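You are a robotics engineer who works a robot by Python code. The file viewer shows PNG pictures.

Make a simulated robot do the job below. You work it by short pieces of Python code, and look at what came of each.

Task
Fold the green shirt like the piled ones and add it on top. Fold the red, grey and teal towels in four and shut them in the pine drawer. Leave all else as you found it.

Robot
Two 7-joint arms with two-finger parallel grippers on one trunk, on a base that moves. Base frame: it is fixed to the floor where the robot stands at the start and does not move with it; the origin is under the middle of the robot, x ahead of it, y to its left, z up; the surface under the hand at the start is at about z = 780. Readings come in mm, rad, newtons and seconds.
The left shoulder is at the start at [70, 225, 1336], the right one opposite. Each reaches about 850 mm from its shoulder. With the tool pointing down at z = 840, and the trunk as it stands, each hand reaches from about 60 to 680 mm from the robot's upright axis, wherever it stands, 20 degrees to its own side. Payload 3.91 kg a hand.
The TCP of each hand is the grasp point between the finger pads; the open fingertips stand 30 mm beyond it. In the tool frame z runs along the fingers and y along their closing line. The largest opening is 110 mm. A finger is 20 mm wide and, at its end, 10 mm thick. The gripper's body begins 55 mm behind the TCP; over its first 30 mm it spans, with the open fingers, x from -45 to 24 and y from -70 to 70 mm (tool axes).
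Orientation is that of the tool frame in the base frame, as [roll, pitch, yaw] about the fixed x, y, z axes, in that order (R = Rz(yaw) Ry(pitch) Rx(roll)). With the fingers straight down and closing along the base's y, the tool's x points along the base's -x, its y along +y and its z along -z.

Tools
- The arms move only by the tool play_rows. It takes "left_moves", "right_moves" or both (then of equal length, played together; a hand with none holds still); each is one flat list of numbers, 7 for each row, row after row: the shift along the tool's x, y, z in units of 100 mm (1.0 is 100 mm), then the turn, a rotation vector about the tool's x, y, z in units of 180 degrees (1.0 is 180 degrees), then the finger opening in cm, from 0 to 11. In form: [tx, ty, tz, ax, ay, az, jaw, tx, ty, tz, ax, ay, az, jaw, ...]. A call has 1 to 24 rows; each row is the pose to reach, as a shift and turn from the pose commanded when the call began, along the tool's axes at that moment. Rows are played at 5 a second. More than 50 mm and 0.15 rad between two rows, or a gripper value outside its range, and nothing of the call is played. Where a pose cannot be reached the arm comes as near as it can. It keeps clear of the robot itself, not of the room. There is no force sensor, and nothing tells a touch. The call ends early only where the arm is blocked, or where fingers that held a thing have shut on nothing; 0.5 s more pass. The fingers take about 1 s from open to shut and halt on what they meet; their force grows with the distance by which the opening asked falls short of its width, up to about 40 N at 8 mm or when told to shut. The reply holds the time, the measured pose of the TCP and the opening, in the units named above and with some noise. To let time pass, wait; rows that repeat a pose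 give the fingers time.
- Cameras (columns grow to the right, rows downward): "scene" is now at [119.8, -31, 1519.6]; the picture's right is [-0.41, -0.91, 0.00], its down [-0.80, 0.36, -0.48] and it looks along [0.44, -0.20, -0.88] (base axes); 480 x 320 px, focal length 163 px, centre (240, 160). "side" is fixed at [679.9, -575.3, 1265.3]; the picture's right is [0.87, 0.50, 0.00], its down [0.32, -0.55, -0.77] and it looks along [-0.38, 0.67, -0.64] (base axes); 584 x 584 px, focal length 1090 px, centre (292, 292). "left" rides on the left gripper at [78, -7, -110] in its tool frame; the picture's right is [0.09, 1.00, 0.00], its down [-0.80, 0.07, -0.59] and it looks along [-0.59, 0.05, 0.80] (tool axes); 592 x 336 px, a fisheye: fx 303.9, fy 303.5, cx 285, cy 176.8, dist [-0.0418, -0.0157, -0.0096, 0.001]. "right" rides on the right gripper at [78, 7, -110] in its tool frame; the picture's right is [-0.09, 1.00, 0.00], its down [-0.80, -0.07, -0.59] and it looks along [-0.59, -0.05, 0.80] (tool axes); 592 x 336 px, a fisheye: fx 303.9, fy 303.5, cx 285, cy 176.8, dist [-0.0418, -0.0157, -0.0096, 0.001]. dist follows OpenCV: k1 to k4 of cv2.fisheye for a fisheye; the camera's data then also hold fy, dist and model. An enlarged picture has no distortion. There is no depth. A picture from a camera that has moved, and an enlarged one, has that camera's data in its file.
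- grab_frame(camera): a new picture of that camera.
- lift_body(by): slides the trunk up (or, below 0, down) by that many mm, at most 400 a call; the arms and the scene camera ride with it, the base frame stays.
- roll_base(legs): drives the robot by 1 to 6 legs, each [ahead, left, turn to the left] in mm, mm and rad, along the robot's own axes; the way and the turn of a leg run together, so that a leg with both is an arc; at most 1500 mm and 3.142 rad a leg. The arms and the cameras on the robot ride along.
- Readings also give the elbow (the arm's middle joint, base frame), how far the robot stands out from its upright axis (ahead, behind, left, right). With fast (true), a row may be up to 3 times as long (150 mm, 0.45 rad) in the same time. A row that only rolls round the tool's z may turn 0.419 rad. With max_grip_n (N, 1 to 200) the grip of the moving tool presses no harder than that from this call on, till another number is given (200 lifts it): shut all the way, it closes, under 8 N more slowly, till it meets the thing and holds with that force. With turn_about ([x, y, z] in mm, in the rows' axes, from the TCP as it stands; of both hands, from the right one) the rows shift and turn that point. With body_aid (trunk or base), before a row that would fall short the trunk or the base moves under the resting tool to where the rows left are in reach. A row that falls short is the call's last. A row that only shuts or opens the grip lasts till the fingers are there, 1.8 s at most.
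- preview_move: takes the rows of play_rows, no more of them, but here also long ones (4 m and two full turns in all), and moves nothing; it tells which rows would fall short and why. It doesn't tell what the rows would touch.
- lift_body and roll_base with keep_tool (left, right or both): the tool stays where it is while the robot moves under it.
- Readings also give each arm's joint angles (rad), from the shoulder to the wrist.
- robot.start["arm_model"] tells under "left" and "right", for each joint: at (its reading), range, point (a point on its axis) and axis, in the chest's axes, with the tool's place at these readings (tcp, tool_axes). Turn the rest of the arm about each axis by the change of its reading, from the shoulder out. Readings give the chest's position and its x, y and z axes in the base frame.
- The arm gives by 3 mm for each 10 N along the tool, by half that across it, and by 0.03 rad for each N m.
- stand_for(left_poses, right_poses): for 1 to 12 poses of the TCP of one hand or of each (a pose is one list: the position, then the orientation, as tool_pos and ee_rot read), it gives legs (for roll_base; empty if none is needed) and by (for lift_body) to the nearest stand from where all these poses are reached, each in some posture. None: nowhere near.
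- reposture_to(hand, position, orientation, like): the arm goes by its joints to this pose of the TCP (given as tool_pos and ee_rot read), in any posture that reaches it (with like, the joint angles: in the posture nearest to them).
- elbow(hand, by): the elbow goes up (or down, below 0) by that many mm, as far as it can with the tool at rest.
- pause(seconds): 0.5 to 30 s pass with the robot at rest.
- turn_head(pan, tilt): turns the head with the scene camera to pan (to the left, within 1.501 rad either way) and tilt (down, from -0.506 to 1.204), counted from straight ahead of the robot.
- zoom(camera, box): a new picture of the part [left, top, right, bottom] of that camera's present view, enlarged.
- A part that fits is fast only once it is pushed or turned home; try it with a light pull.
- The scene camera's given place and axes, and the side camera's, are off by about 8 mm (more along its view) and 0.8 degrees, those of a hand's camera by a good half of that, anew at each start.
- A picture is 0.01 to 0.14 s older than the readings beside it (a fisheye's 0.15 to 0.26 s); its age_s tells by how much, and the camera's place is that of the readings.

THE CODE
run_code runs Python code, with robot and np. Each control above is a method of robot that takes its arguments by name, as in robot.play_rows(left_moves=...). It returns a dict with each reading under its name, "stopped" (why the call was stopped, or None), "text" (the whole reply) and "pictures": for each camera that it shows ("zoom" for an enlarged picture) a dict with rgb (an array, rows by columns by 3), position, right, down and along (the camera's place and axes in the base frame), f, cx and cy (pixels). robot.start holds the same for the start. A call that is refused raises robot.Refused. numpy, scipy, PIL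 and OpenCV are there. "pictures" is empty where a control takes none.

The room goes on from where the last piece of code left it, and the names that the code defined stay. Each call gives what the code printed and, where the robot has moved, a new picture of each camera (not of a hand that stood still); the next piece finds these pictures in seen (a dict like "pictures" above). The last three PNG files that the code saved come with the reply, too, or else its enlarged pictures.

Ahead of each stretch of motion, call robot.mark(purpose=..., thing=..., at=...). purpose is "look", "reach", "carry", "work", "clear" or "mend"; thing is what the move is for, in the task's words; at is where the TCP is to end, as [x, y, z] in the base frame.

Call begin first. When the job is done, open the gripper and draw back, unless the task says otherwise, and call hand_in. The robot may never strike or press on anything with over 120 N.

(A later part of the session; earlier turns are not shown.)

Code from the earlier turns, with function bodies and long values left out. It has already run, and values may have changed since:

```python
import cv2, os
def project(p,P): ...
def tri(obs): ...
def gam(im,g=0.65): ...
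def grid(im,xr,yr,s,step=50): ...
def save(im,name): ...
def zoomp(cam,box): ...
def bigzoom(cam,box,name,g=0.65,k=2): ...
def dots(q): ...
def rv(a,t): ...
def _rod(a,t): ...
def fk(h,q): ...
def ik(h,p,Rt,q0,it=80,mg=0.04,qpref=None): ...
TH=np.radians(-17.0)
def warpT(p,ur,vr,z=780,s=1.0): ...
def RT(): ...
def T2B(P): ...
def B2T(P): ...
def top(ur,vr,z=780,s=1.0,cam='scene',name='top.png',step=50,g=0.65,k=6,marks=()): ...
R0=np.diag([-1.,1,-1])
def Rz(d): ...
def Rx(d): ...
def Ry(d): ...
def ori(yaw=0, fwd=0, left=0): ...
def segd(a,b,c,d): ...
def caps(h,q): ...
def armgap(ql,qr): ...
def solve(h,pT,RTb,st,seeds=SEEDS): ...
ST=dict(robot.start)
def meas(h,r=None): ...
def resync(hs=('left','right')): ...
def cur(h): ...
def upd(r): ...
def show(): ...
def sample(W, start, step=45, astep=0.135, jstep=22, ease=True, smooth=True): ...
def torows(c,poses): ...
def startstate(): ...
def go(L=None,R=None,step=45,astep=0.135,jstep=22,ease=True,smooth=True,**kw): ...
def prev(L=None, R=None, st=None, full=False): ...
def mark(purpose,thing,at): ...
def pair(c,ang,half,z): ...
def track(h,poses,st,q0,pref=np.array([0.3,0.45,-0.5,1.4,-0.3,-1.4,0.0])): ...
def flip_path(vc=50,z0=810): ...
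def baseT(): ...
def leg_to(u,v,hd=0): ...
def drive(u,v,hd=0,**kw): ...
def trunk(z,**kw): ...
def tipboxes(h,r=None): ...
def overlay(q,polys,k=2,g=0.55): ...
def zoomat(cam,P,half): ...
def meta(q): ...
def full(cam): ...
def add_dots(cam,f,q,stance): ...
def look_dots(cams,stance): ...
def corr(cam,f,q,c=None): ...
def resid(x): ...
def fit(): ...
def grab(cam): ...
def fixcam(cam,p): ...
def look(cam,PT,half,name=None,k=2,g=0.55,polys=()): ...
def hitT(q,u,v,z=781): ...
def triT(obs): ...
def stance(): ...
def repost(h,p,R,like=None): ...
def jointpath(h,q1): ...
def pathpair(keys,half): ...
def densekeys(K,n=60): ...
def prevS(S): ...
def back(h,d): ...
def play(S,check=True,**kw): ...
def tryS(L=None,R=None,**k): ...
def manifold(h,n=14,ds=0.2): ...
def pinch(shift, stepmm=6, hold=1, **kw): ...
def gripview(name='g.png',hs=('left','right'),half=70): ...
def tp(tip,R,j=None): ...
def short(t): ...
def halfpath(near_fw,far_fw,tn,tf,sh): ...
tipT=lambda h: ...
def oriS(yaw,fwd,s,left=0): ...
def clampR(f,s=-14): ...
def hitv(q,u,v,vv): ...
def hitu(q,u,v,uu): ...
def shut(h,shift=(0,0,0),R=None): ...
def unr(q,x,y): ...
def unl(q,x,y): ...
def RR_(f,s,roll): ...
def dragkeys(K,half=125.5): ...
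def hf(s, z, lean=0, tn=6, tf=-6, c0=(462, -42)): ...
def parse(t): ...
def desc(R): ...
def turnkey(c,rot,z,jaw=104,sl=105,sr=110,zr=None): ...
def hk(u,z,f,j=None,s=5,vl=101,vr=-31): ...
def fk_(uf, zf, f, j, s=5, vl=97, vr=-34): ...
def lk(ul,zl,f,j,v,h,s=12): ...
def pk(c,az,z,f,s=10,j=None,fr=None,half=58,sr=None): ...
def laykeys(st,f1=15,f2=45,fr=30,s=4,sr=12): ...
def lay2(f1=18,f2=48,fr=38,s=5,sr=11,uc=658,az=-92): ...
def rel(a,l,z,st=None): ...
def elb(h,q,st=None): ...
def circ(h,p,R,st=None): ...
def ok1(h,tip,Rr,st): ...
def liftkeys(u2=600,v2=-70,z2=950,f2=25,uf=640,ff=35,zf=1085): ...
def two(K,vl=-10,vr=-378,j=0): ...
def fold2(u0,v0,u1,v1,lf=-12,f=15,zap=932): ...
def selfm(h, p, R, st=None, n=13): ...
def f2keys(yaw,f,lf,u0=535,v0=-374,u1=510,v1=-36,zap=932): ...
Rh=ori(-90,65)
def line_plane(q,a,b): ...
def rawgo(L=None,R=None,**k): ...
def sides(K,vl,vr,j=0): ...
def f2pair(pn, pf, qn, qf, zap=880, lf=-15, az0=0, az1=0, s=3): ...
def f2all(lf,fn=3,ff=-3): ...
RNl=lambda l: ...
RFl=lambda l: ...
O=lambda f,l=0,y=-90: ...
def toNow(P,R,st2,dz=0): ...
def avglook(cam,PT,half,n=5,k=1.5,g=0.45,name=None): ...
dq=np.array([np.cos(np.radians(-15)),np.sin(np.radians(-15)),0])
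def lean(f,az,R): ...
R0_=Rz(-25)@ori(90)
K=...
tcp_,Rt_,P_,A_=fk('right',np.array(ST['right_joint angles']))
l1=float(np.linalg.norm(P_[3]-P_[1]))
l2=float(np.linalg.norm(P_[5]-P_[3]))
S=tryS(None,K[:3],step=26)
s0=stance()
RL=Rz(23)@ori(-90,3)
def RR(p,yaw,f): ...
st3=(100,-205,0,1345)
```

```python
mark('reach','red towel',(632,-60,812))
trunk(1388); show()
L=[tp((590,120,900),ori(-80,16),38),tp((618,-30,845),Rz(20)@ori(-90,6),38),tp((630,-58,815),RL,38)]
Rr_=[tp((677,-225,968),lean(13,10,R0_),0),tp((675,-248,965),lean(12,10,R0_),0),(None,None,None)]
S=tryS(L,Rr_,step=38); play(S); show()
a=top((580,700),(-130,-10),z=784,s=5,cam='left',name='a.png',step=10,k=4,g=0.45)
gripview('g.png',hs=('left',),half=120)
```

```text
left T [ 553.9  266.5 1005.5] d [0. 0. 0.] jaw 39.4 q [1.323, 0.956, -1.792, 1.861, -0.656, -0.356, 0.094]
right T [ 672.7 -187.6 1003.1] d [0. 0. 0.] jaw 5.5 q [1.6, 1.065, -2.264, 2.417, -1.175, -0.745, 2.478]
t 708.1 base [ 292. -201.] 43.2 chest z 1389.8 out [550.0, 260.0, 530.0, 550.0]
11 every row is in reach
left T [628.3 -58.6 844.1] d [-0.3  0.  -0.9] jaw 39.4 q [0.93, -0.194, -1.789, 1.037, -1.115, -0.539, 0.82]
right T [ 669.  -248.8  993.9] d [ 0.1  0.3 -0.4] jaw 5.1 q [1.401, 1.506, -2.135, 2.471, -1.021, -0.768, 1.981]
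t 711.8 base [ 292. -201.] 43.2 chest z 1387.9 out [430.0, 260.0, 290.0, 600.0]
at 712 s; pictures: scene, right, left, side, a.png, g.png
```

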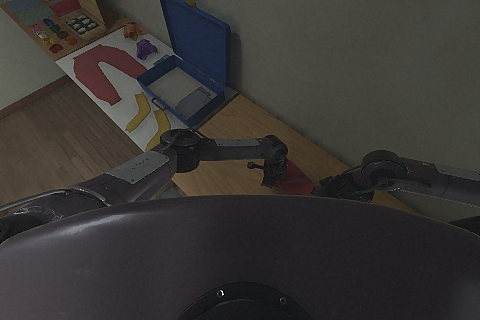

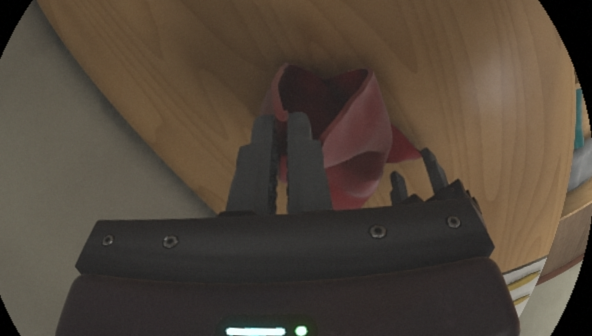

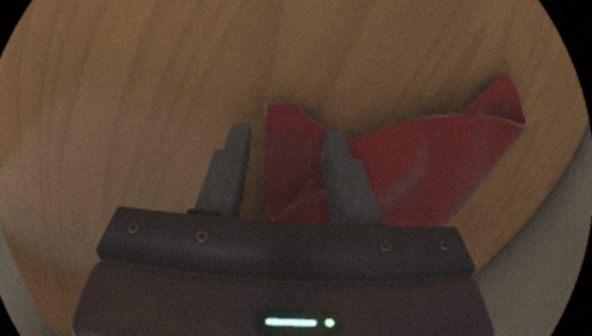

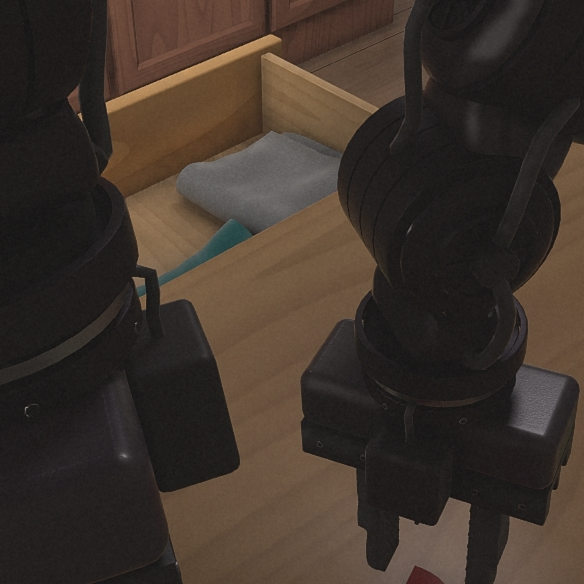

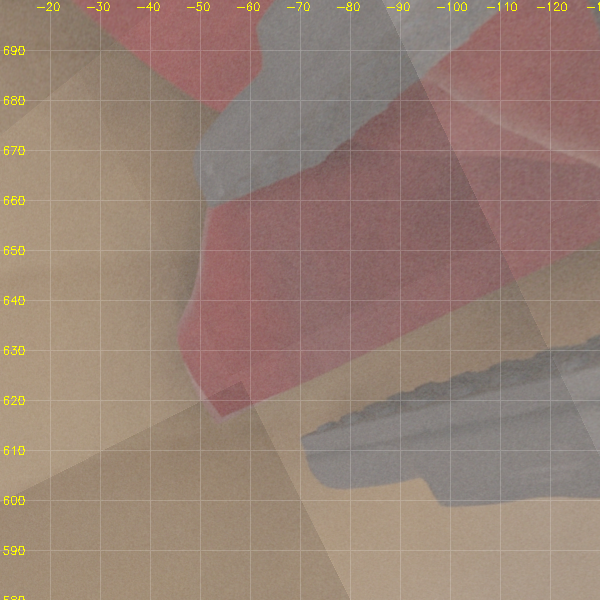

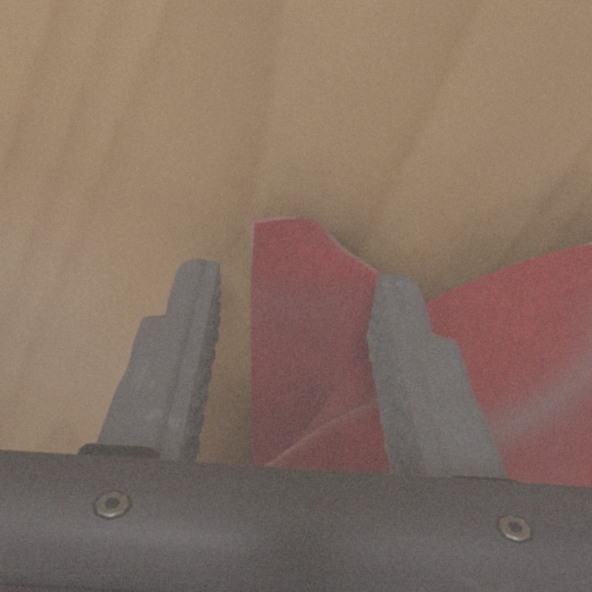

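```python
RL=Rz(25)@ori(-90,3)
go([tp((637.7,-66,795),RL,38),tp((637.7,-66,781),RL,38)],None,step=14); show()
dq=np.array([np.cos(np.radians(25)),np.sin(np.radians(25)),0])
pinch({'left':15*dq+[0,0,0.5]},stepmm=6); show()
gripview('g.png',half=100)
```

```text
left hand would fall short: row 3, 4 (row 3: the arm would meet the robot's body; short by 3.0 mm and 0.0 rad; the last pose is in reach with the trunk moved by -50.0 mm; with body_aid the robot looks for a place from which the rows are in reach)
Traceback (most recent call last):
  File "code308", line 2, in <module>
    go([tp((637.7,-66,795),RL,38),tp((637.7,-66,781),RL,38)],None,step=14); show()
    ~~^^^^^^^^^^^^^^^^^^^^^^^^^^^^^^^^^^^^^^^^^^^^^^^^^^^^^^^^^^^^^^^^^^^^
  File "code8", line 65, in go
    return play(sample(W,startstate(),step,astep,jstep,ease,smooth),**kw)
  File "code36", line 6, in play
    if 'every row is in reach' not in t: print(t); raise RuntimeError('preview failed, nothing moved')
                                                   ^^^^^^^^^^^^^^^^^^^^^^^^^^^^^^^^^^^^^^^^^^^^^^^^^^^
RuntimeError: preview failed, nothing moved
at 712 s; pictures: scene, side
```

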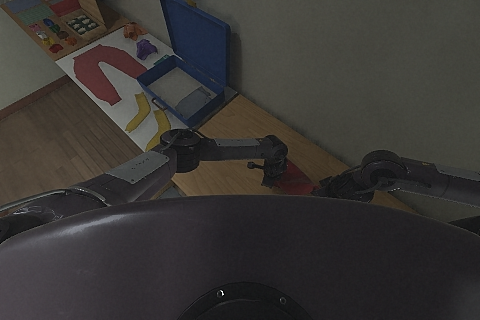

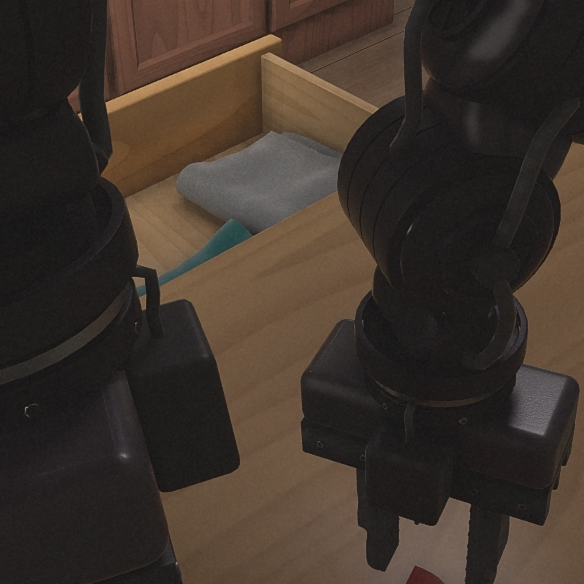

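```python
RL=Rz(25)@ori(-90,5); s0=stance()
dq=np.array([np.cos(np.radians(25)),np.sin(np.radians(25)),0])
t=short(prev([tp((637.7,-66,781.5),RL,38),tp(np.array((637.7,-66,781.5))+15*dq,RL,0)],None,st=(s0[0],s0[1],s0[2],s0[3]-28))); print(t)
assert t=='OK'
go([tp((637.7,-66,816),RL,38)],None,step=14)
trunk(stance()[3]-28); show(); print(tipT('left'))
go([tp((637.7,-66,781.6),RL,38)],None,step=14); show()
pinch({'left':15*dq+[0,0,0.3]},stepmm=6); show()
gripview('g.png',half=100)
```

```text
OK
left T [634.9 -67.2 817.8] d [0. 0. 0.] jaw 39.4 q [0.929, -0.215, -1.801, 1.033, -1.093, -0.564, 0.86]
right T [ 669.1 -248.8  966.4] d [0. 0. 0.] jaw 5.1 q [1.326, 1.51, -2.058, 2.471, -1.026, -0.768, 1.979]
t 713.6 base [ 292. -201.] 43.2 chest z 1360.0 out [420.0, 260.0, 290.0, 590.0]
[637.3  -66.1  787.92]
left T [635.8 -67.4 814. ] d [ 0.4 -0.3  2.5] jaw 39.4 q [0.92, -0.222, -1.805, 1.012, -1.079, -0.562, 0.853]
right T [ 668.6 -249.1  966.3] d [-0.4 -0.3 -0.1] jaw 5.1 q [1.325, 1.51, -2.058, 2.47, -1.025, -0.768, 1.977]
t 714.3 base [ 292. -201.] 43.2 chest z 1360.2 out [420.0, 260.0, 290.0, 590.0]
left T [648.9 -62.3 815. ] d [-0.1 -1.5  3.2] jaw 7.4 q [0.929, -0.253, -1.794, 0.941, -1.077, -0.532, 0.813]
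right T [ 669.  -249.1  966.1] d [-0.1 -0.3 -0.3] jaw 5.1 q [1.326, 1.508, -2.058, 2.468, -1.026, -0.766, 1.977]
t 716.8 base [ 291. -201.] 43.2 chest z 1360.1 out [430.0, 260.0, 290.0, 590.0]
at 717 s; pictures: scene, right, left, side, g.png
```

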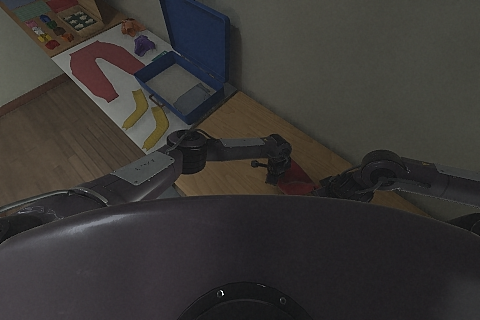

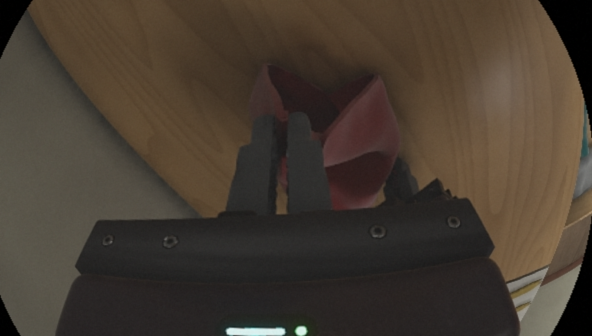

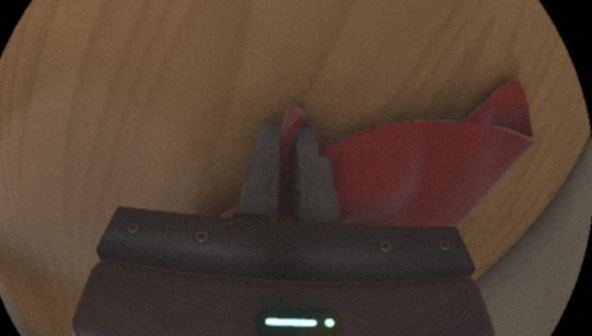

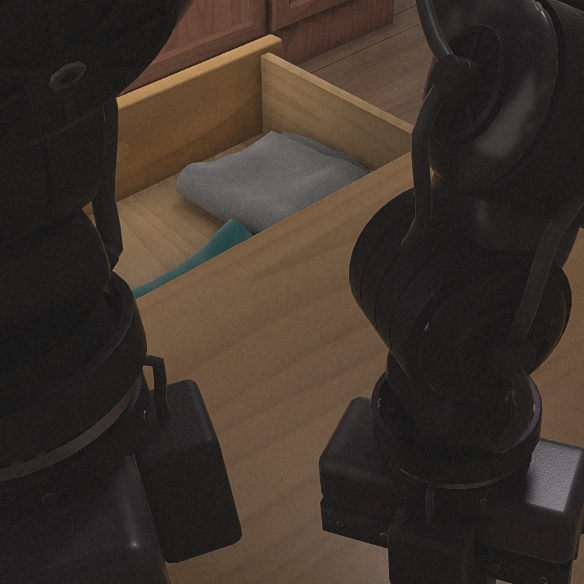

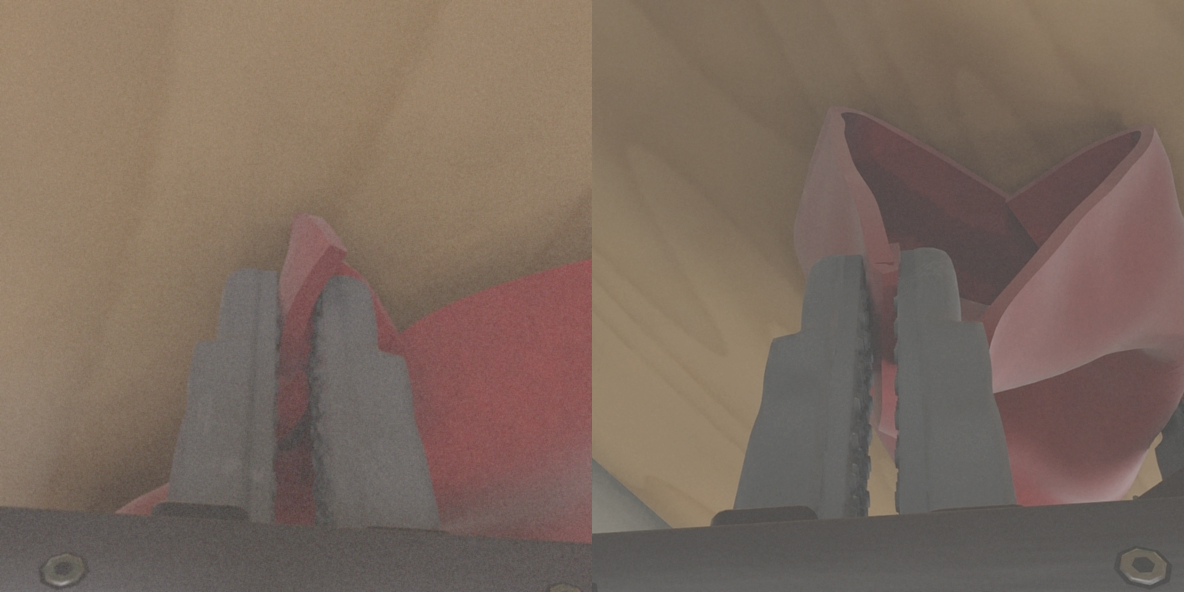

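```python
def rp(a,l,z,Rrel,j=0):
    s=stance(); return tp(rel(a,l,z),Rz(s[2])@Rrel,j)
def relpose(h):
    s=stance(); p=Rz(-s[2])@(tipT(h)-[s[0],s[1],0]); Rr=Rz(-s[2])@cur(h)[1]; return p.round(),Rr[:,2].round(2),Rr[:,0].round(2)
print(relpose('left'),relpose('right'))
def hangkeys(p,yaw,f,a=540,z=1090,span=372):
    L=[rp(360,-135,815,Rz(-18)@ori(-90,3)),rp(400,-50,900,Rz(-12)@ori(-90,12)),rp(470,80,1010,Rz(-5)@ori(-90,22)),rp(a,span/2,z,ori(-90,30))]
    R=[rp(262,-295,945,RR(-3,20,10)),rp(350,-270,985,RR(p*0.25,10,14)),rp(460,-225,1045,RR(p*0.65,yaw*0.5,f*0.85)),rp(a,-span/2,z,RR(p,yaw,f))]
    return L,R
for p,yaw,f in [(45,-50,25),(55,-55,22),(45,-35,25),(55,-70,20)]:
    L,R=hangkeys(p,yaw,f); print(p,yaw,f,end=' '); S=tryS(L,R,step=32)
    print('   maxspan',max(np.linalg.norm((a[0]+30*a[1][:,2])-(b[0]+30*b[1][:,2])) for a,b in zip(S['left'],S['right'])).round())
```

```text
(array([ 358., -145.,  785.]), array([ 0.08, -0.03, -1.  ]), array([ 0.31,  0.95, -0.  ])) (array([ 247., -297.,  937.]), array([ 0.17, -0.11, -0.98]), array([-0.92, -0.38, -0.12]))
45 -50 25 17 every row is in reach
   maxspan 372.0
55 -55 22 18 every row is in reach
   maxspan 372.0
45 -35 25 17 every row is in reach
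   maxspan 372.0
55 -70 20 19 right hand would fall short: row 18, 19 (row 18: joint 5, 7 at its end (1 is at the shoulder); short by 14.0 mm and 0.122 rad; another posture of the arm reaches the last pose; with body_aid the robot looks for a place from which the rows are in reach)
   maxspan 372.0
at 717 s; pictures: scene, side
```

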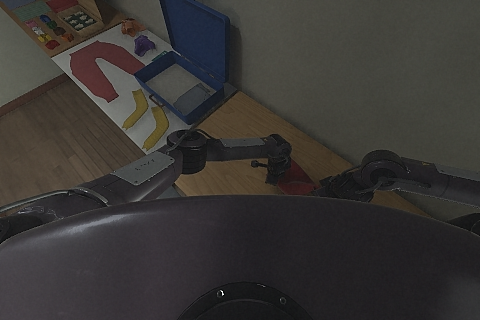

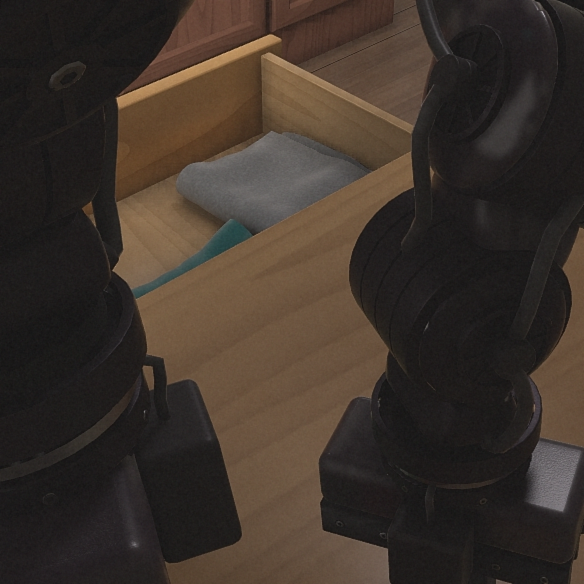

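```python
L,R=hangkeys(55,-55,22)
mark('work','red towel',rel(530,0,1112))
S=tryS(L,R,step=32); play(S); show(); print('elbows',B2T(ST['left_elbow']),B2T(ST['right_elbow']))
QS=avglook('scene',rel(540,0,980),80,n=1,k=2,name='a.png')
gripview('g.png',half=168)
```

```text
18 every row is in reach
left T [ 546.1  294.6 1115.7] d [-0.3  0.2 -0.3] jaw 3.1 q [1.677, 0.892, -1.717, 2.012, -1.237, -0.433, 1.072]
right T [ 816.7   10.4 1106. ] d [-2.9  1.1  0. ] jaw 5.1 q [0.326, 0.935, -0.213, 1.756, -1.129, 0.171, 3.021]
t 721.7 base [ 292. -201.] 43.2 chest z 1359.6 out [560.0, 260.0, 510.0, 540.0]
elbows [ 181.79  311.77 1379.  ] [ 714.73 -436.09 1194.  ]
at 723 s; pictures: scene, right, left, side, a.png, g.png
```

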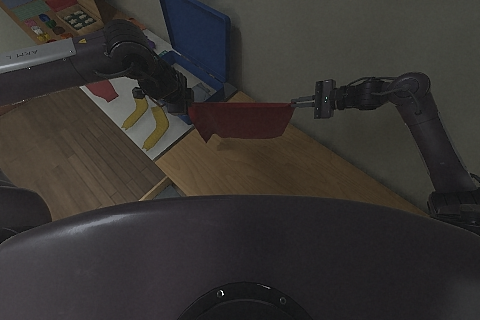

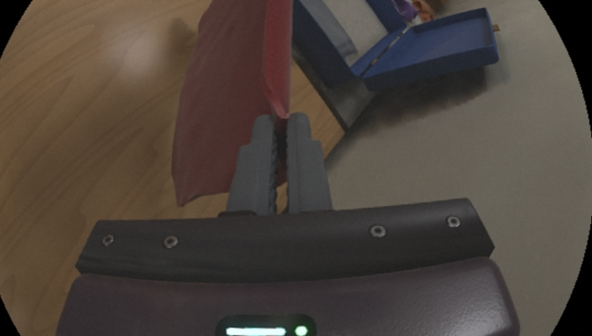

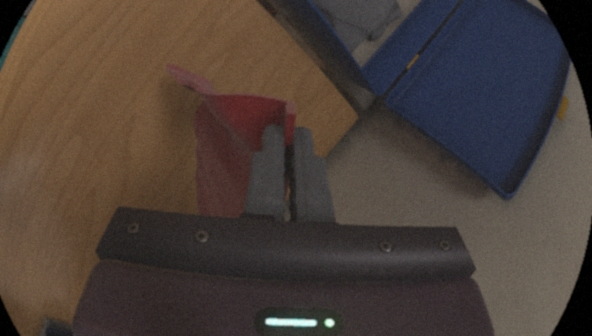

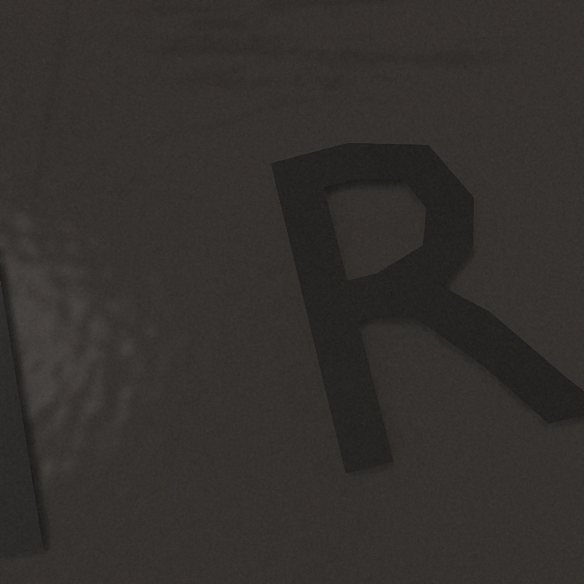

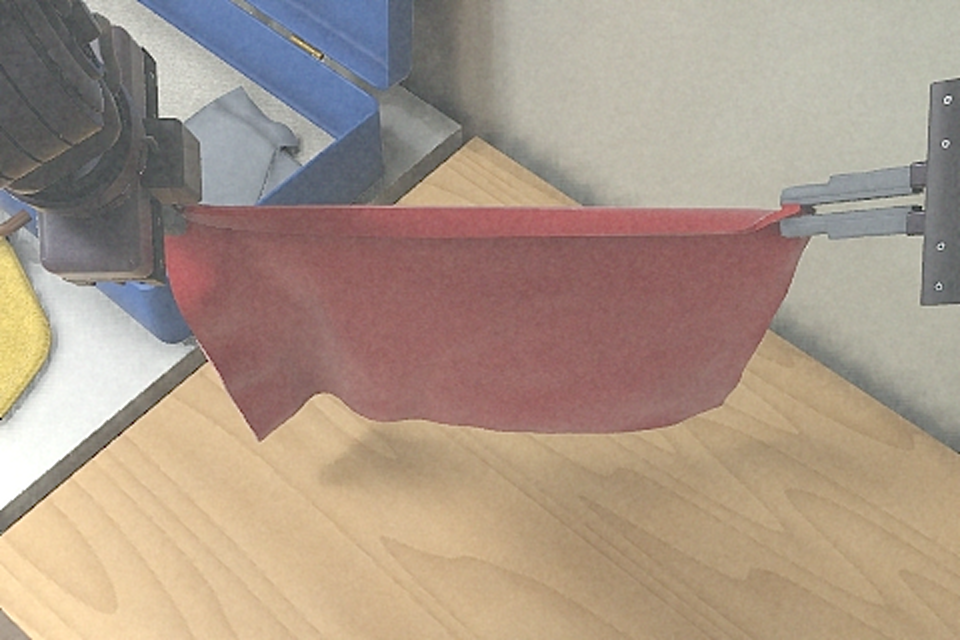

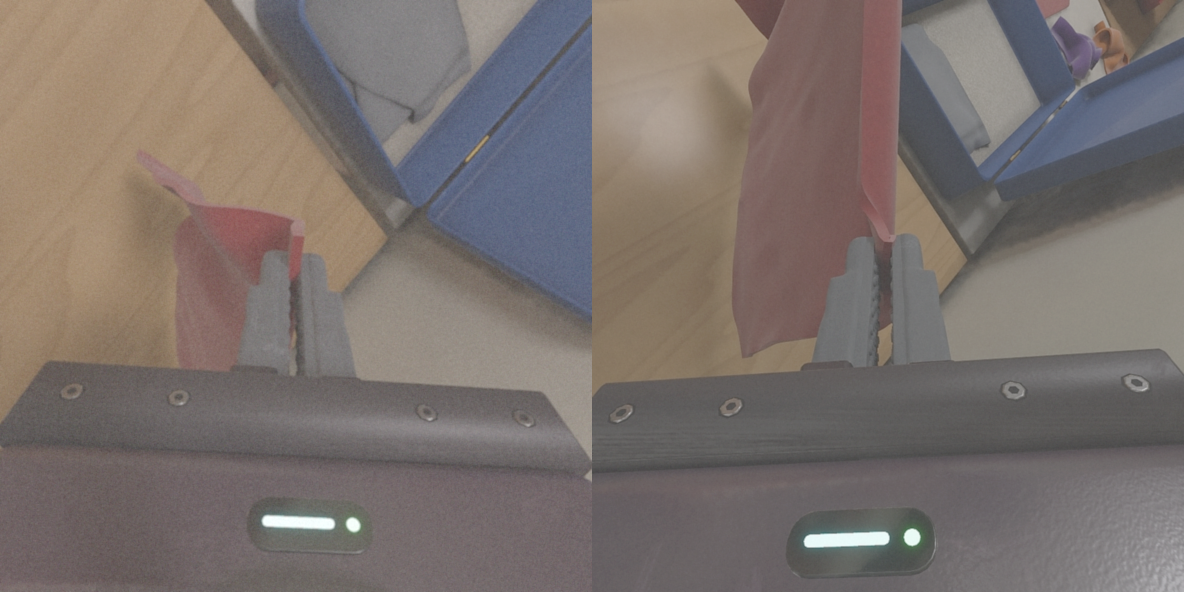

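```python
st4=(92,-202,25.5,1360)
def rq(a,l,z,Rrel,j=0,st=None):
    s=st or stance(); return tp(rel(a,l,z,s),Rz(s[2])@Rrel,j)
def laykeys(lc,st=None,sp=374):
    # (ahead,z,f_left, right pitch,yaw,f)
    K=[(460,1085,22,52,-48,18),(395,1070,14,50,-42,12),(395,1040,14,48,-38,12),(450,990,20,46,-38,16),(520,930,28,44,-38,22),(575,885,33,42,-36,26)]
    off=[lc*0.6]+[lc]*5
    return [rq(a,o+sp/2,z,ori(-90,f),0,st) for (a,z,f,p,y,g),o in zip(K,off)],[rq(a,o-sp/2,z,RR(p,y,g),0,st) for (a,z,f,p,y,g),o in zip(K,off)]
def foldkeys(lc,st=None,sp=374):
    K=[(520,850,35,36,-25,20),(465,818,35,28,-12,14),(425,803,35,20,0,10)]
    return [rq(a,lc+sp/2,z,ori(-90,f),0,st) for a,z,f,p,y,g in K],[rq(a-12,lc-sp/2,z,RR(p,y,g),0,st) for a,z,f,p,y,g in K]
for lc in (-40,-80,-110):
    L,R=laykeys(lc,st4); L2,R2=foldkeys(lc,st4)
    print(lc,short(prev(L+L2,R+R2,st=st4)))
    for yaw in (0,180):
        a0=465; v0=lc-170; v1=lc+170; vm=lc
        K=[rq(a0,v0-18,830,ori(yaw*0.6,0,5),44,st4),rq(a0,v0-18,784,ori(yaw,0,5),44,st4),rq(a0,(v0+vm)/2,860,ori(yaw,0,2),0,st4),rq(a0,vm,910,ori(yaw,0,0),0,st4),rq(a0,(v1+vm)/2,860,ori(yaw,0,-4),0,st4),rq(a0,v1,807,ori(yaw,0,-10),0,st4),rq(a0,v1+45,815,ori(yaw,0,0),40,st4)]
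        print('   fold2 yaw',yaw,short(prev(None,R+R2+K,st=st4)))
```

```text
-40 OK
   fold2 yaw 0 right: row 15, 16 (row 15: the arm would meet the robot's body
   fold2 yaw 180 right: row 14, 15, 16 (row 14: the arm would meet the robot's body
-80 OK
   fold2 yaw 0 right: row 15, 16 (row 15: the arm would meet the robot's body
   fold2 yaw 180 right: row 14, 15, 16 (row 14: the arm would meet the robot's body
-110 OK
   fold2 yaw 0 right: row 15 (row 15: the arm would meet the robot's body
   fold2 yaw 180 right: row 15, 16 (row 15: the arm would meet the robot's body
at 727 s; pictures: scene, side
```

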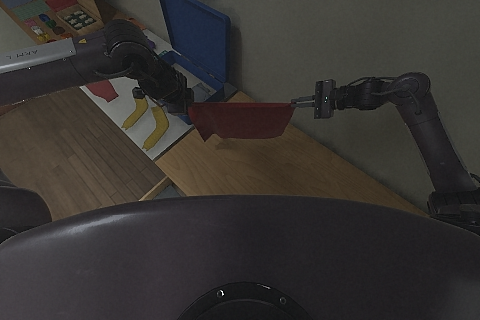

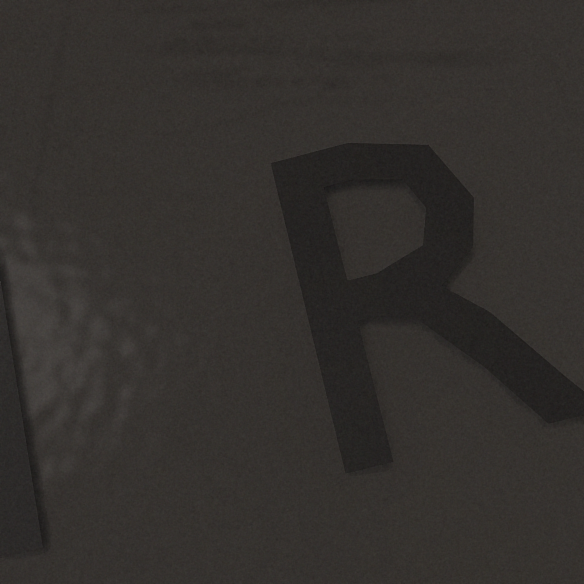

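```python
for lc in (-60,-90):
  for cz in (1335,1310):
    st=(92,-202,25.5,cz)
    L2,R2=foldkeys(lc,st)
    for yaw in (0,180):
        a0=465; v0=lc-170; v1=lc+170; vm=lc
        K=[rq(a0,v0-18,830,ori(yaw*0.6,0,5),44,st),rq(a0,v0-18,784,ori(yaw,0,5),44,st),rq(a0,(v0+vm)/2,860,ori(yaw,0,2),0,st),rq(a0,vm,910,ori(yaw,0,0),0,st),rq(a0,(v1+vm)/2,860,ori(yaw,0,-4),0,st),rq(a0,v1,807,ori(yaw,0,-8),0,st),rq(a0,v1+45,815,ori(yaw,0,2),40,st)]
        print(lc,cz,'fold2 yaw',yaw,short(prev(None,R2+K,st=st)))
    L,R=laykeys(lc,st); print('   lay',short(prev(L+L2,R+R2,st=st)))
```

```text
-60 1335 fold2 yaw 0 right: row 9, 10 (row 9: the arm would meet the other arm
-60 1335 fold2 yaw 180 right: row 8, 9, 10 (row 8: the arm would meet the robot's body
   lay OK
-60 1310 fold2 yaw 0 right: row 9, 10 (row 9: the arm would meet the other arm
-60 1310 fold2 yaw 180 right: row 9, 10 (row 9: the arm would meet the robot's body
   lay OK
-90 1335 fold2 yaw 0 right: row 9, 10 (row 9: the arm would meet the robot's body
-90 1335 fold2 yaw 180 right: row 9, 10 (row 9: the arm would meet the robot's body
   lay OK
-90 1310 fold2 yaw 0 right: row 9, 10 (row 9: the arm would meet the other arm
-90 1310 fold2 yaw 180 right: row 9, 10 (row 9: the arm would meet the robot's body
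   lay OK
at 727 s; pictures: scene, side
```

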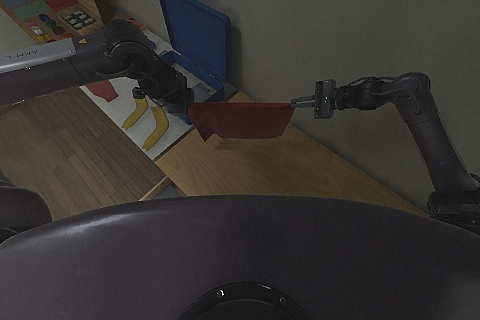

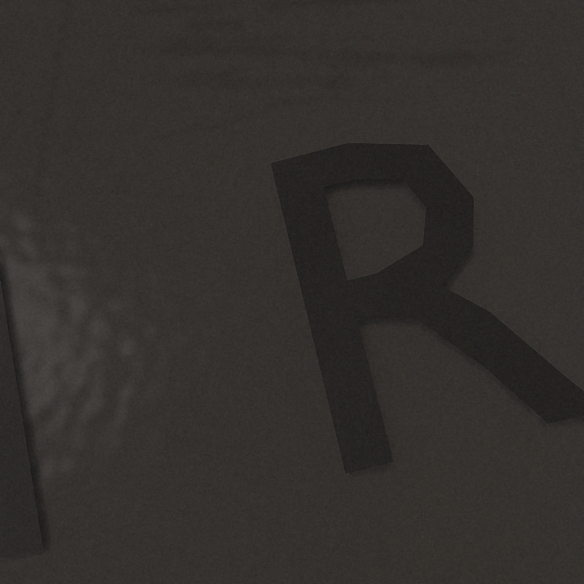

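```python
def fq(a,l,z,Rrel,j,F):
    return tp(np.array([F[0],F[1],0])+Rz(F[2])@np.array([a,l,z],float),Rz(F[2])@Rrel,j)
def layF(F,sp=374):
    K=[(70,1085,22,52,-40,18),(0,1070,14,50,-32,12),(0,1040,14,48,-30,12),(55,990,20,46,-30,16),(125,930,28,44,-30,22),(180,885,33,42,-28,26)]
    off=[70,0,0,0,0,0]
    return [fq(a,o+sp/2,z,ori(-90,f),0,F) for (a,z,f,p,y,g),o in zip(K,off)],[fq(a,o-sp/2,z,RR(p,y,g),0,F) for (a,z,f,p,y,g),o in zip(K,off)]
def foldF(F,sp=374):
    K=[(125,850,35,36,-20,20),(70,818,35,28,-10,14),(30,803,35,20,0,10)]
    return [fq(a,sp/2,z,ori(-90,f),0,F) for a,z,f,p,y,g in K],[fq(a-12,-sp/2,z,RR(p,y,g),0,F) for a,z,f,p,y,g in K]
def fold2F(F,yaw,a0=70,v0=-170,v1=170,f=0):
    vm=(v0+v1)/2
    return [fq(a0,v0-18,830,ori(yaw*0.6,0,5),44,F),fq(a0,v0-18,784,ori(yaw,0,5),44,F),fq(a0,(v0+vm)/2,860,ori(yaw,0,2),0,F),fq(a0,vm,910,ori(yaw,f/2,0),0,F),fq(a0,(v1+vm)/2,860,ori(yaw,f,-3),0,F),fq(a0,v1,807,ori(yaw,f,-6),0,F),fq(a0,v1+45,815,ori(yaw,f,4),40,F)]
for st,F in [((110,-202,38,1360),(492,-126,25)),((110,-202,38,1340),(492,-126,25)),((100,-202,33,1345),(490,-150,22))]:
    L,R=layF(F); L2,R2=foldF(F); print(st,'lay',short(prev(L+L2,R+R2,st=st)))
    park=fq(0,400,880,ori(-60,15),44,F)
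    for yaw in (0,180):
        K=fold2F(F,yaw); print('   fold2',yaw,short(prev(L2+[park]*len(K),R2+K,st=st)))
    O=lambda l,f=4: ori(0,f,l)
    D=[fq(70,190,787,ori(0,0,-10),60,F),fq(70,110,950,ori(0,0,0),0,F),tp((250,30,950),O(0),0),tp((113,-5,925),O(0),0),tp((113,-8,818),O(0),0),tp((113,60,745),O(-5),0),tp((113,125,674),O(-12),0),tp((113,170,690),O(-4),50),tp((90,160,800),ori(-40,15),40),tp((-22,140,703),Rh,30),tp((11.5,139.2,687.8),Rh,30),tp((150,141,687.8),Rh,0),tp((292,144,687.8),Rh,0)]
    print('   drawer',short(prev(D,None,st=st)))
```

```text
(110, -202, 38, 1360) lay OK
   fold2 0 OK
   fold2 180 right: row 9, 10 (row 9: the arm would meet the robot's body
   drawer left: row 4, 5, 10 (row 4: the arm would meet the robot's body
(110, -202, 38, 1340) lay OK
   fold2 0 OK
   fold2 180 right: row 9, 10 (row 9: the arm would meet the robot's body
   drawer left: row 4, 5, 6 (row 4: joint 4 at its end (1 is at the shoulder)
(100, -202, 33, 1345) lay OK
   fold2 0 OK
   fold2 180 right: row 9, 10 (row 9: the arm would meet the robot's body
   drawer left: row 4, 5, 6 (row 4: the arm would meet the robot's body
at 727 s; pictures: scene, side
```

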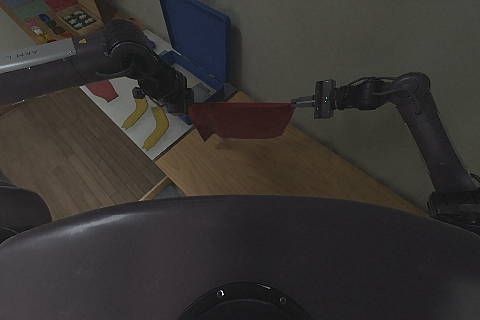

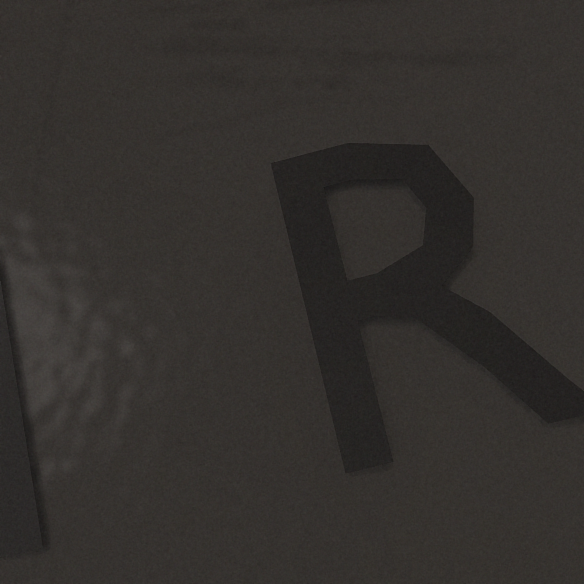

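```python
F=(490,-150,22)
mark('carry','red towel',(480,-150,1090))
drive(100,-202,33); show(); print('elbows',B2T(ST['left_elbow']),B2T(ST['right_elbow']))
L,R=layF(F); S=tryS(L[:2],R[:2],step=26)
print('   span',[int(np.linalg.norm((a[0]+30*a[1][:,2])-(b[0]+30*b[1][:,2]))) for a,b in zip(S['left'],S['right'])])
QS=avglook('scene',rel(540,0,980),80,n=1,k=2,name='a.png')
gripview('g.png',half=168)
```

```text
left T [ 442.7  235.3 1116.9] d [0. 0. 0.] jaw 3.1 q [1.677, 0.89, -1.716, 2.012, -1.239, -0.435, 1.075]
right T [ 656.7  -93.7 1106.3] d [0. 0. 0.] jaw 5.1 q [0.325, 0.932, -0.213, 1.751, -1.127, 0.176, 3.012]
t 728.7 base [  97. -205.] 32.8 chest z 1359.7 out [560.0, 260.0, 510.0, 540.0]
elbows [  89.61  319.14 1379.  ] [ 474.91 -513.59 1193.  ]
12 every row is in reach
   span [370, 372, 373, 374, 374, 374, 374, 373, 373, 374, 374, 373]
at 731 s; pictures: scene, right, left, side, a.png, g.png
```

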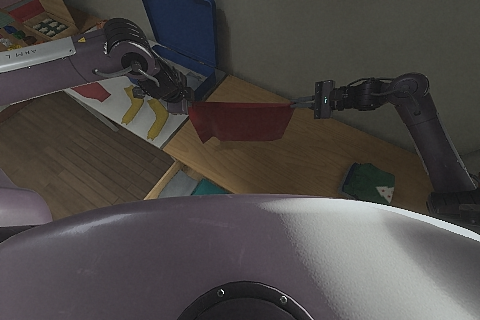

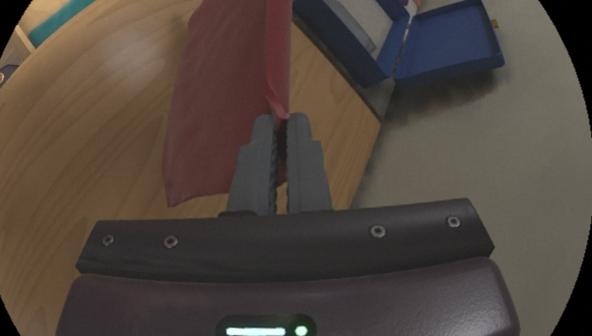

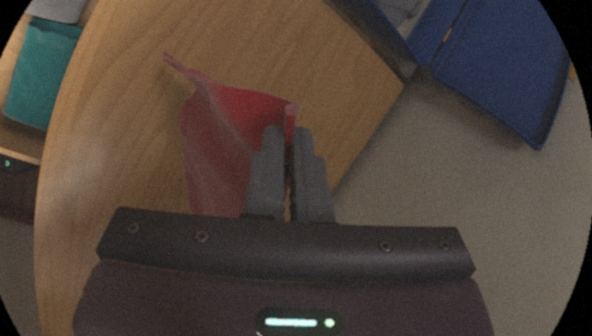

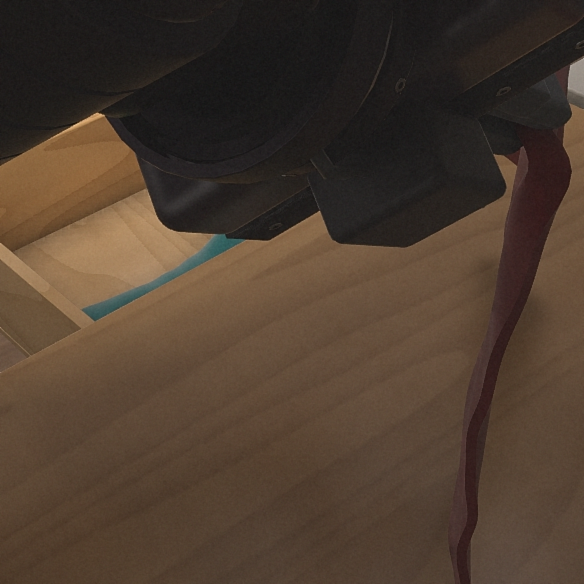

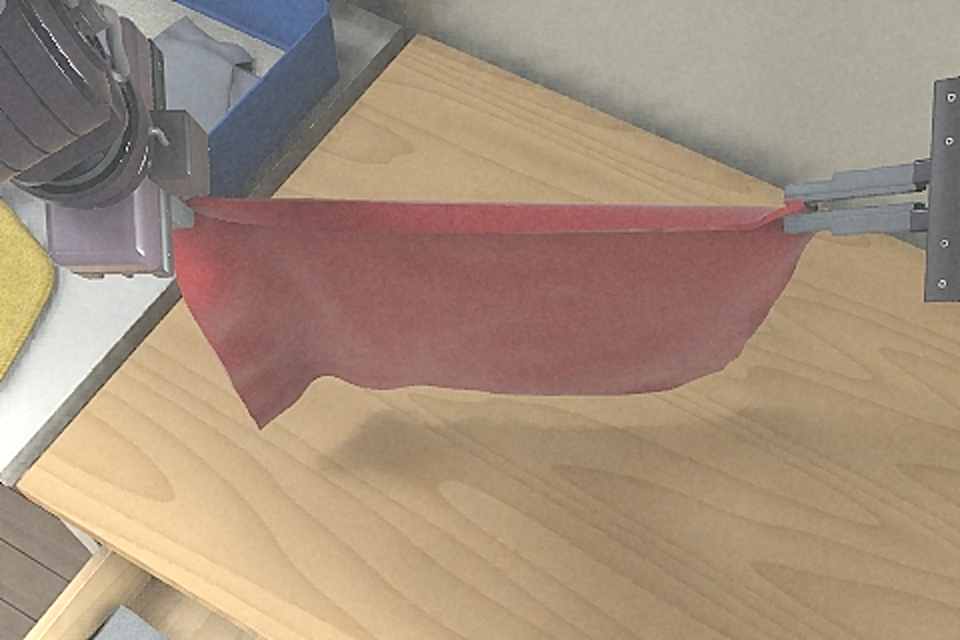

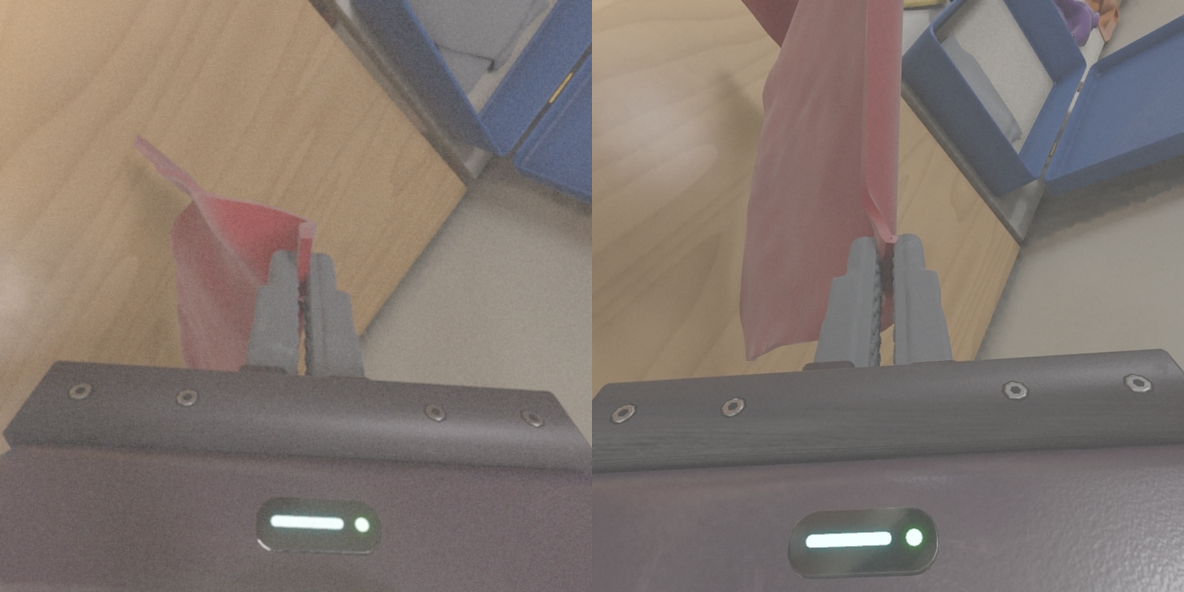

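```python
def layF(F,sp=374):
    K=[(70,1085,22,52,-40,18),(-8,1068,14,50,-32,12),(-4,1040,14,48,-30,12),(50,992,20,46,-30,16),(120,935,28,44,-30,22),(185,890,33,42,-28,26)]
    off=[70,0,0,0,0,0]
    return [fq(a,o+sp/2,z-4,ori(-90,f),0,F) for (a,z,f,p,y,g),o in zip(K,off)],[fq(a,o-sp/2,z+2,RR(p,y,g),0,F) for (a,z,f,p,y,g),o in zip(K,off)]
L,R=layF(F); S=tryS(L,R,step=27)
mark('work','red towel',fq(170,0,912,R0,0,F)[0])
play(S); show(); print('elbows',B2T(ST['left_elbow']),B2T(ST['right_elbow']))
def topF(ar,lr,z,s,cam,name,F,step=20,g=0.45,k=6):
    # top view in the frame F (origin u,v, heading)
    global TH
    p=fixcam(cam,robot.grab_frame(camera=cam)['pictures'][cam]); H,W=p['rgb'].shape[:2]
    A=np.linspace(ar[1],ar[0],int((ar[1]-ar[0])*s),endpoint=False); Lt=np.linspace(lr[1],lr[0],int((lr[1]-lr[0])*s),endpoint=False)
    LL,AA=np.meshgrid(Lt,A); Pt=np.stack([AA,LL,np.full_like(AA,z)],-1)@Rz(F[2]).T+[F[0],F[1],0]; PB=T2B(Pt)
    def w(q):
        uv=project(q,PB).astype(np.float32); h,wd=q['rgb'].shape[:2]
        m=(uv[...,0]>1)&(uv[...,0]<wd-2)&(uv[...,1]>1)&(uv[...,1]<h-2)&(((PB-np.array(q['position']))@np.array(q['along']))>0)
        return cv2.remap(np.ascontiguousarray(q['rgb']).astype(np.uint8),uv[...,0]-0.5,uv[...,1]-0.5,cv2.INTER_LINEAR),m,uv
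    out,m,uv=w(p); out[~m]=0; uv=uv[m]
    tw,th=(W/k,H/k) if cam=='scene' else (W/k,W/k); fr=0.94 if cam in('scene','side') else 0.7
    if len(uv):
      u0,v0=np.floor(uv.min(0));u1,v1=uv.max(0)
      for u in np.arange(max(u0-2,0),u1,tw*fr):
        for v in np.arange(max(v0-2,0),v1,th*fr):
            u_=float(min(u,W-tw));v_=float(min(v,H-th))
            if not ((uv[:,0]>u_)&(uv[:,0]<u_+tw)&(uv[:,1]>v_)&(uv[:,1]<v_+th)).any(): continue
            try: q=fixcam(cam,zoomp(cam,[u_,v_,u_+tw,v_+th]))
            except robot.Refused: continue
            im,m2,_=w(q); out[m2]=im[m2]
    save(grid(gam(out,g),ar,lr,s,step),name); return out
c=topF((-80,300),(-260,260),784,1.8,'scene','c.png',F)
gripview('g.png',half=168)
```

```text
22 every row is in reach
left T [577.7  84.6 911.8] d [ 1.4 -2.   0.6] jaw 3.1 q [1.463, 0.113, -2.192, 1.386, -0.644, -0.51, 1.045]
right T [ 724.7 -275.4  910.3] d [-1.5  0.4 -1.7] jaw 5.5 q [-0.089, 0.993, -0.122, 1.375, -0.827, 0.23, 2.087]
t 737.3 base [  98. -204.] 32.8 chest z 1358.9 out [580.0, 260.0, 320.0, 580.0]
elbows [ 277.97  198.97 1315.  ] [ 420.57 -561.58 1192.  ]
at 740 s; pictures: scene, right, left, side, c.png, g.png
```

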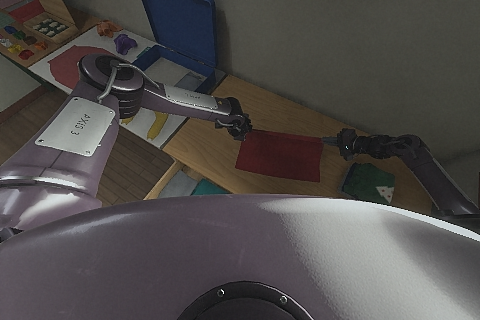

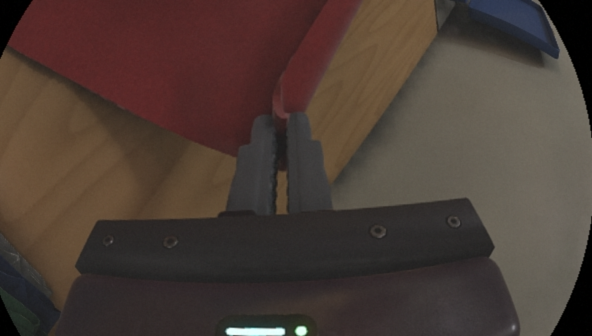

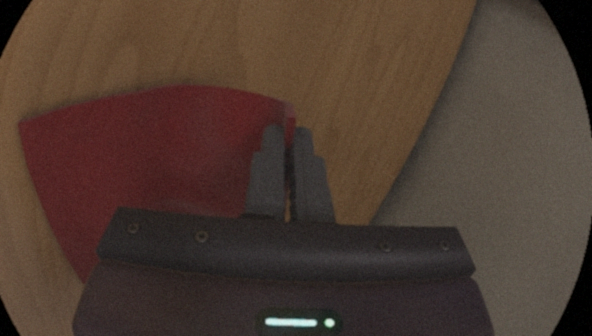

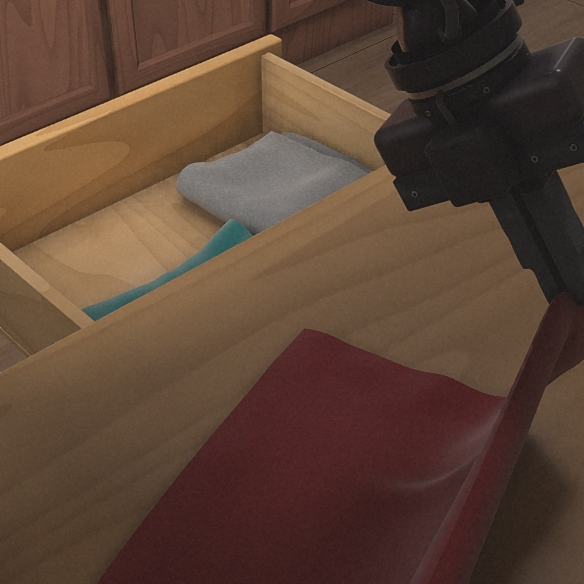

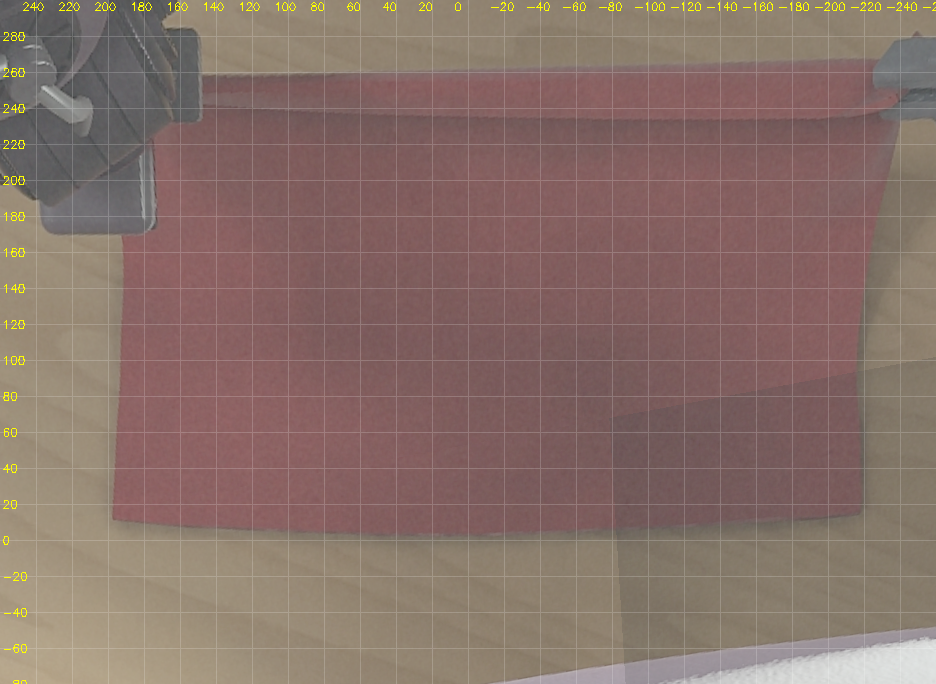

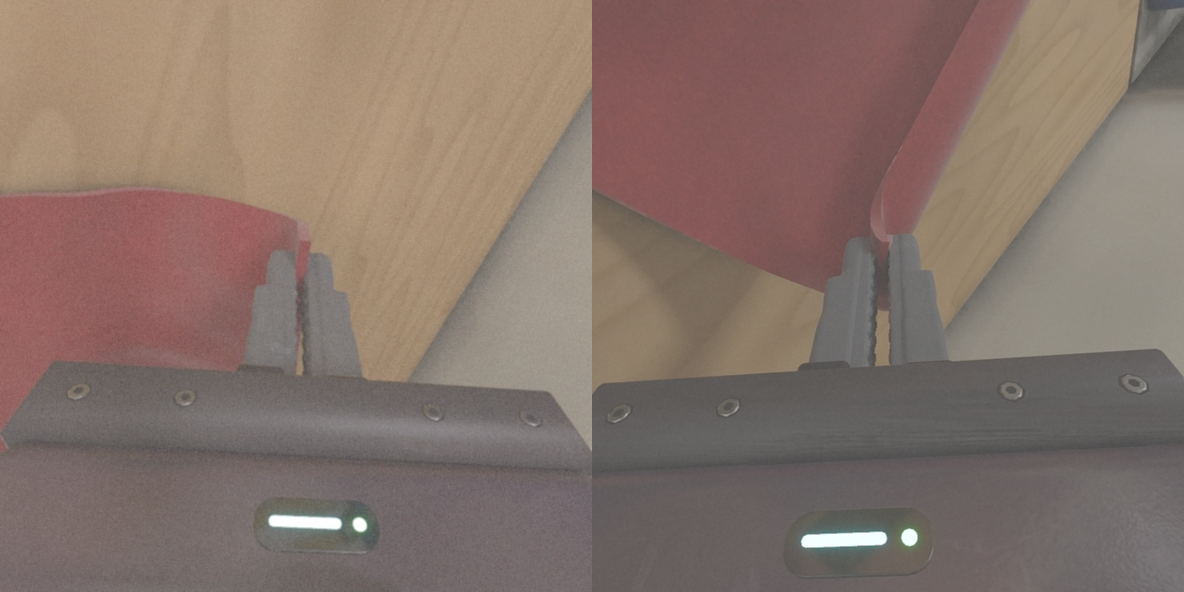

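```python
K=[(150,876,35,38,-22,22),(100,849,35,33,-15,17),(60,824,35,26,-6,12),(38,803,35,20,0,10)]
ls=[-4,-9,-11,-12]
L=[fq(a,187+o,z,ori(-90,f),0,F) for (a,z,f,p,y,g),o in zip(K,ls)]
R=[fq(a-d,-187+o,z+1,RR(p,y,g),0,F) for (a,z,f,p,y,g),o,d in zip(K,ls,(1,3,5,6))]
S=tryS(L,R,step=20)
mark('work','red towel',fq(25,-12,828,R0,0,F)[0]+[0,0,-30])
play(S); show()
c=topF((-80,240),(-260,260),788,1.8,'scene','c.png',F)
gripview('g.png',half=130)
```

```text
10 every row is in reach
left T [445.6  18.3 828.1] d [ 1.9 -1.8  0.5] jaw 3.1 q [1.215, 0.169, -2.297, 1.606, -0.449, -0.934, 1.011]
right T [ 592.5 -332.3  830.7] d [-0.6  1.6 -1.1] jaw 5.5 q [-0.333, 1.169, -0.311, 1.651, -0.714, -0.086, 1.672]
t 746.7 base [  98. -204.] 32.8 chest z 1360.5 out [440.0, 260.0, 330.0, 570.0]
at 747 s; pictures: scene, right, left, side, c.png, g.png
```

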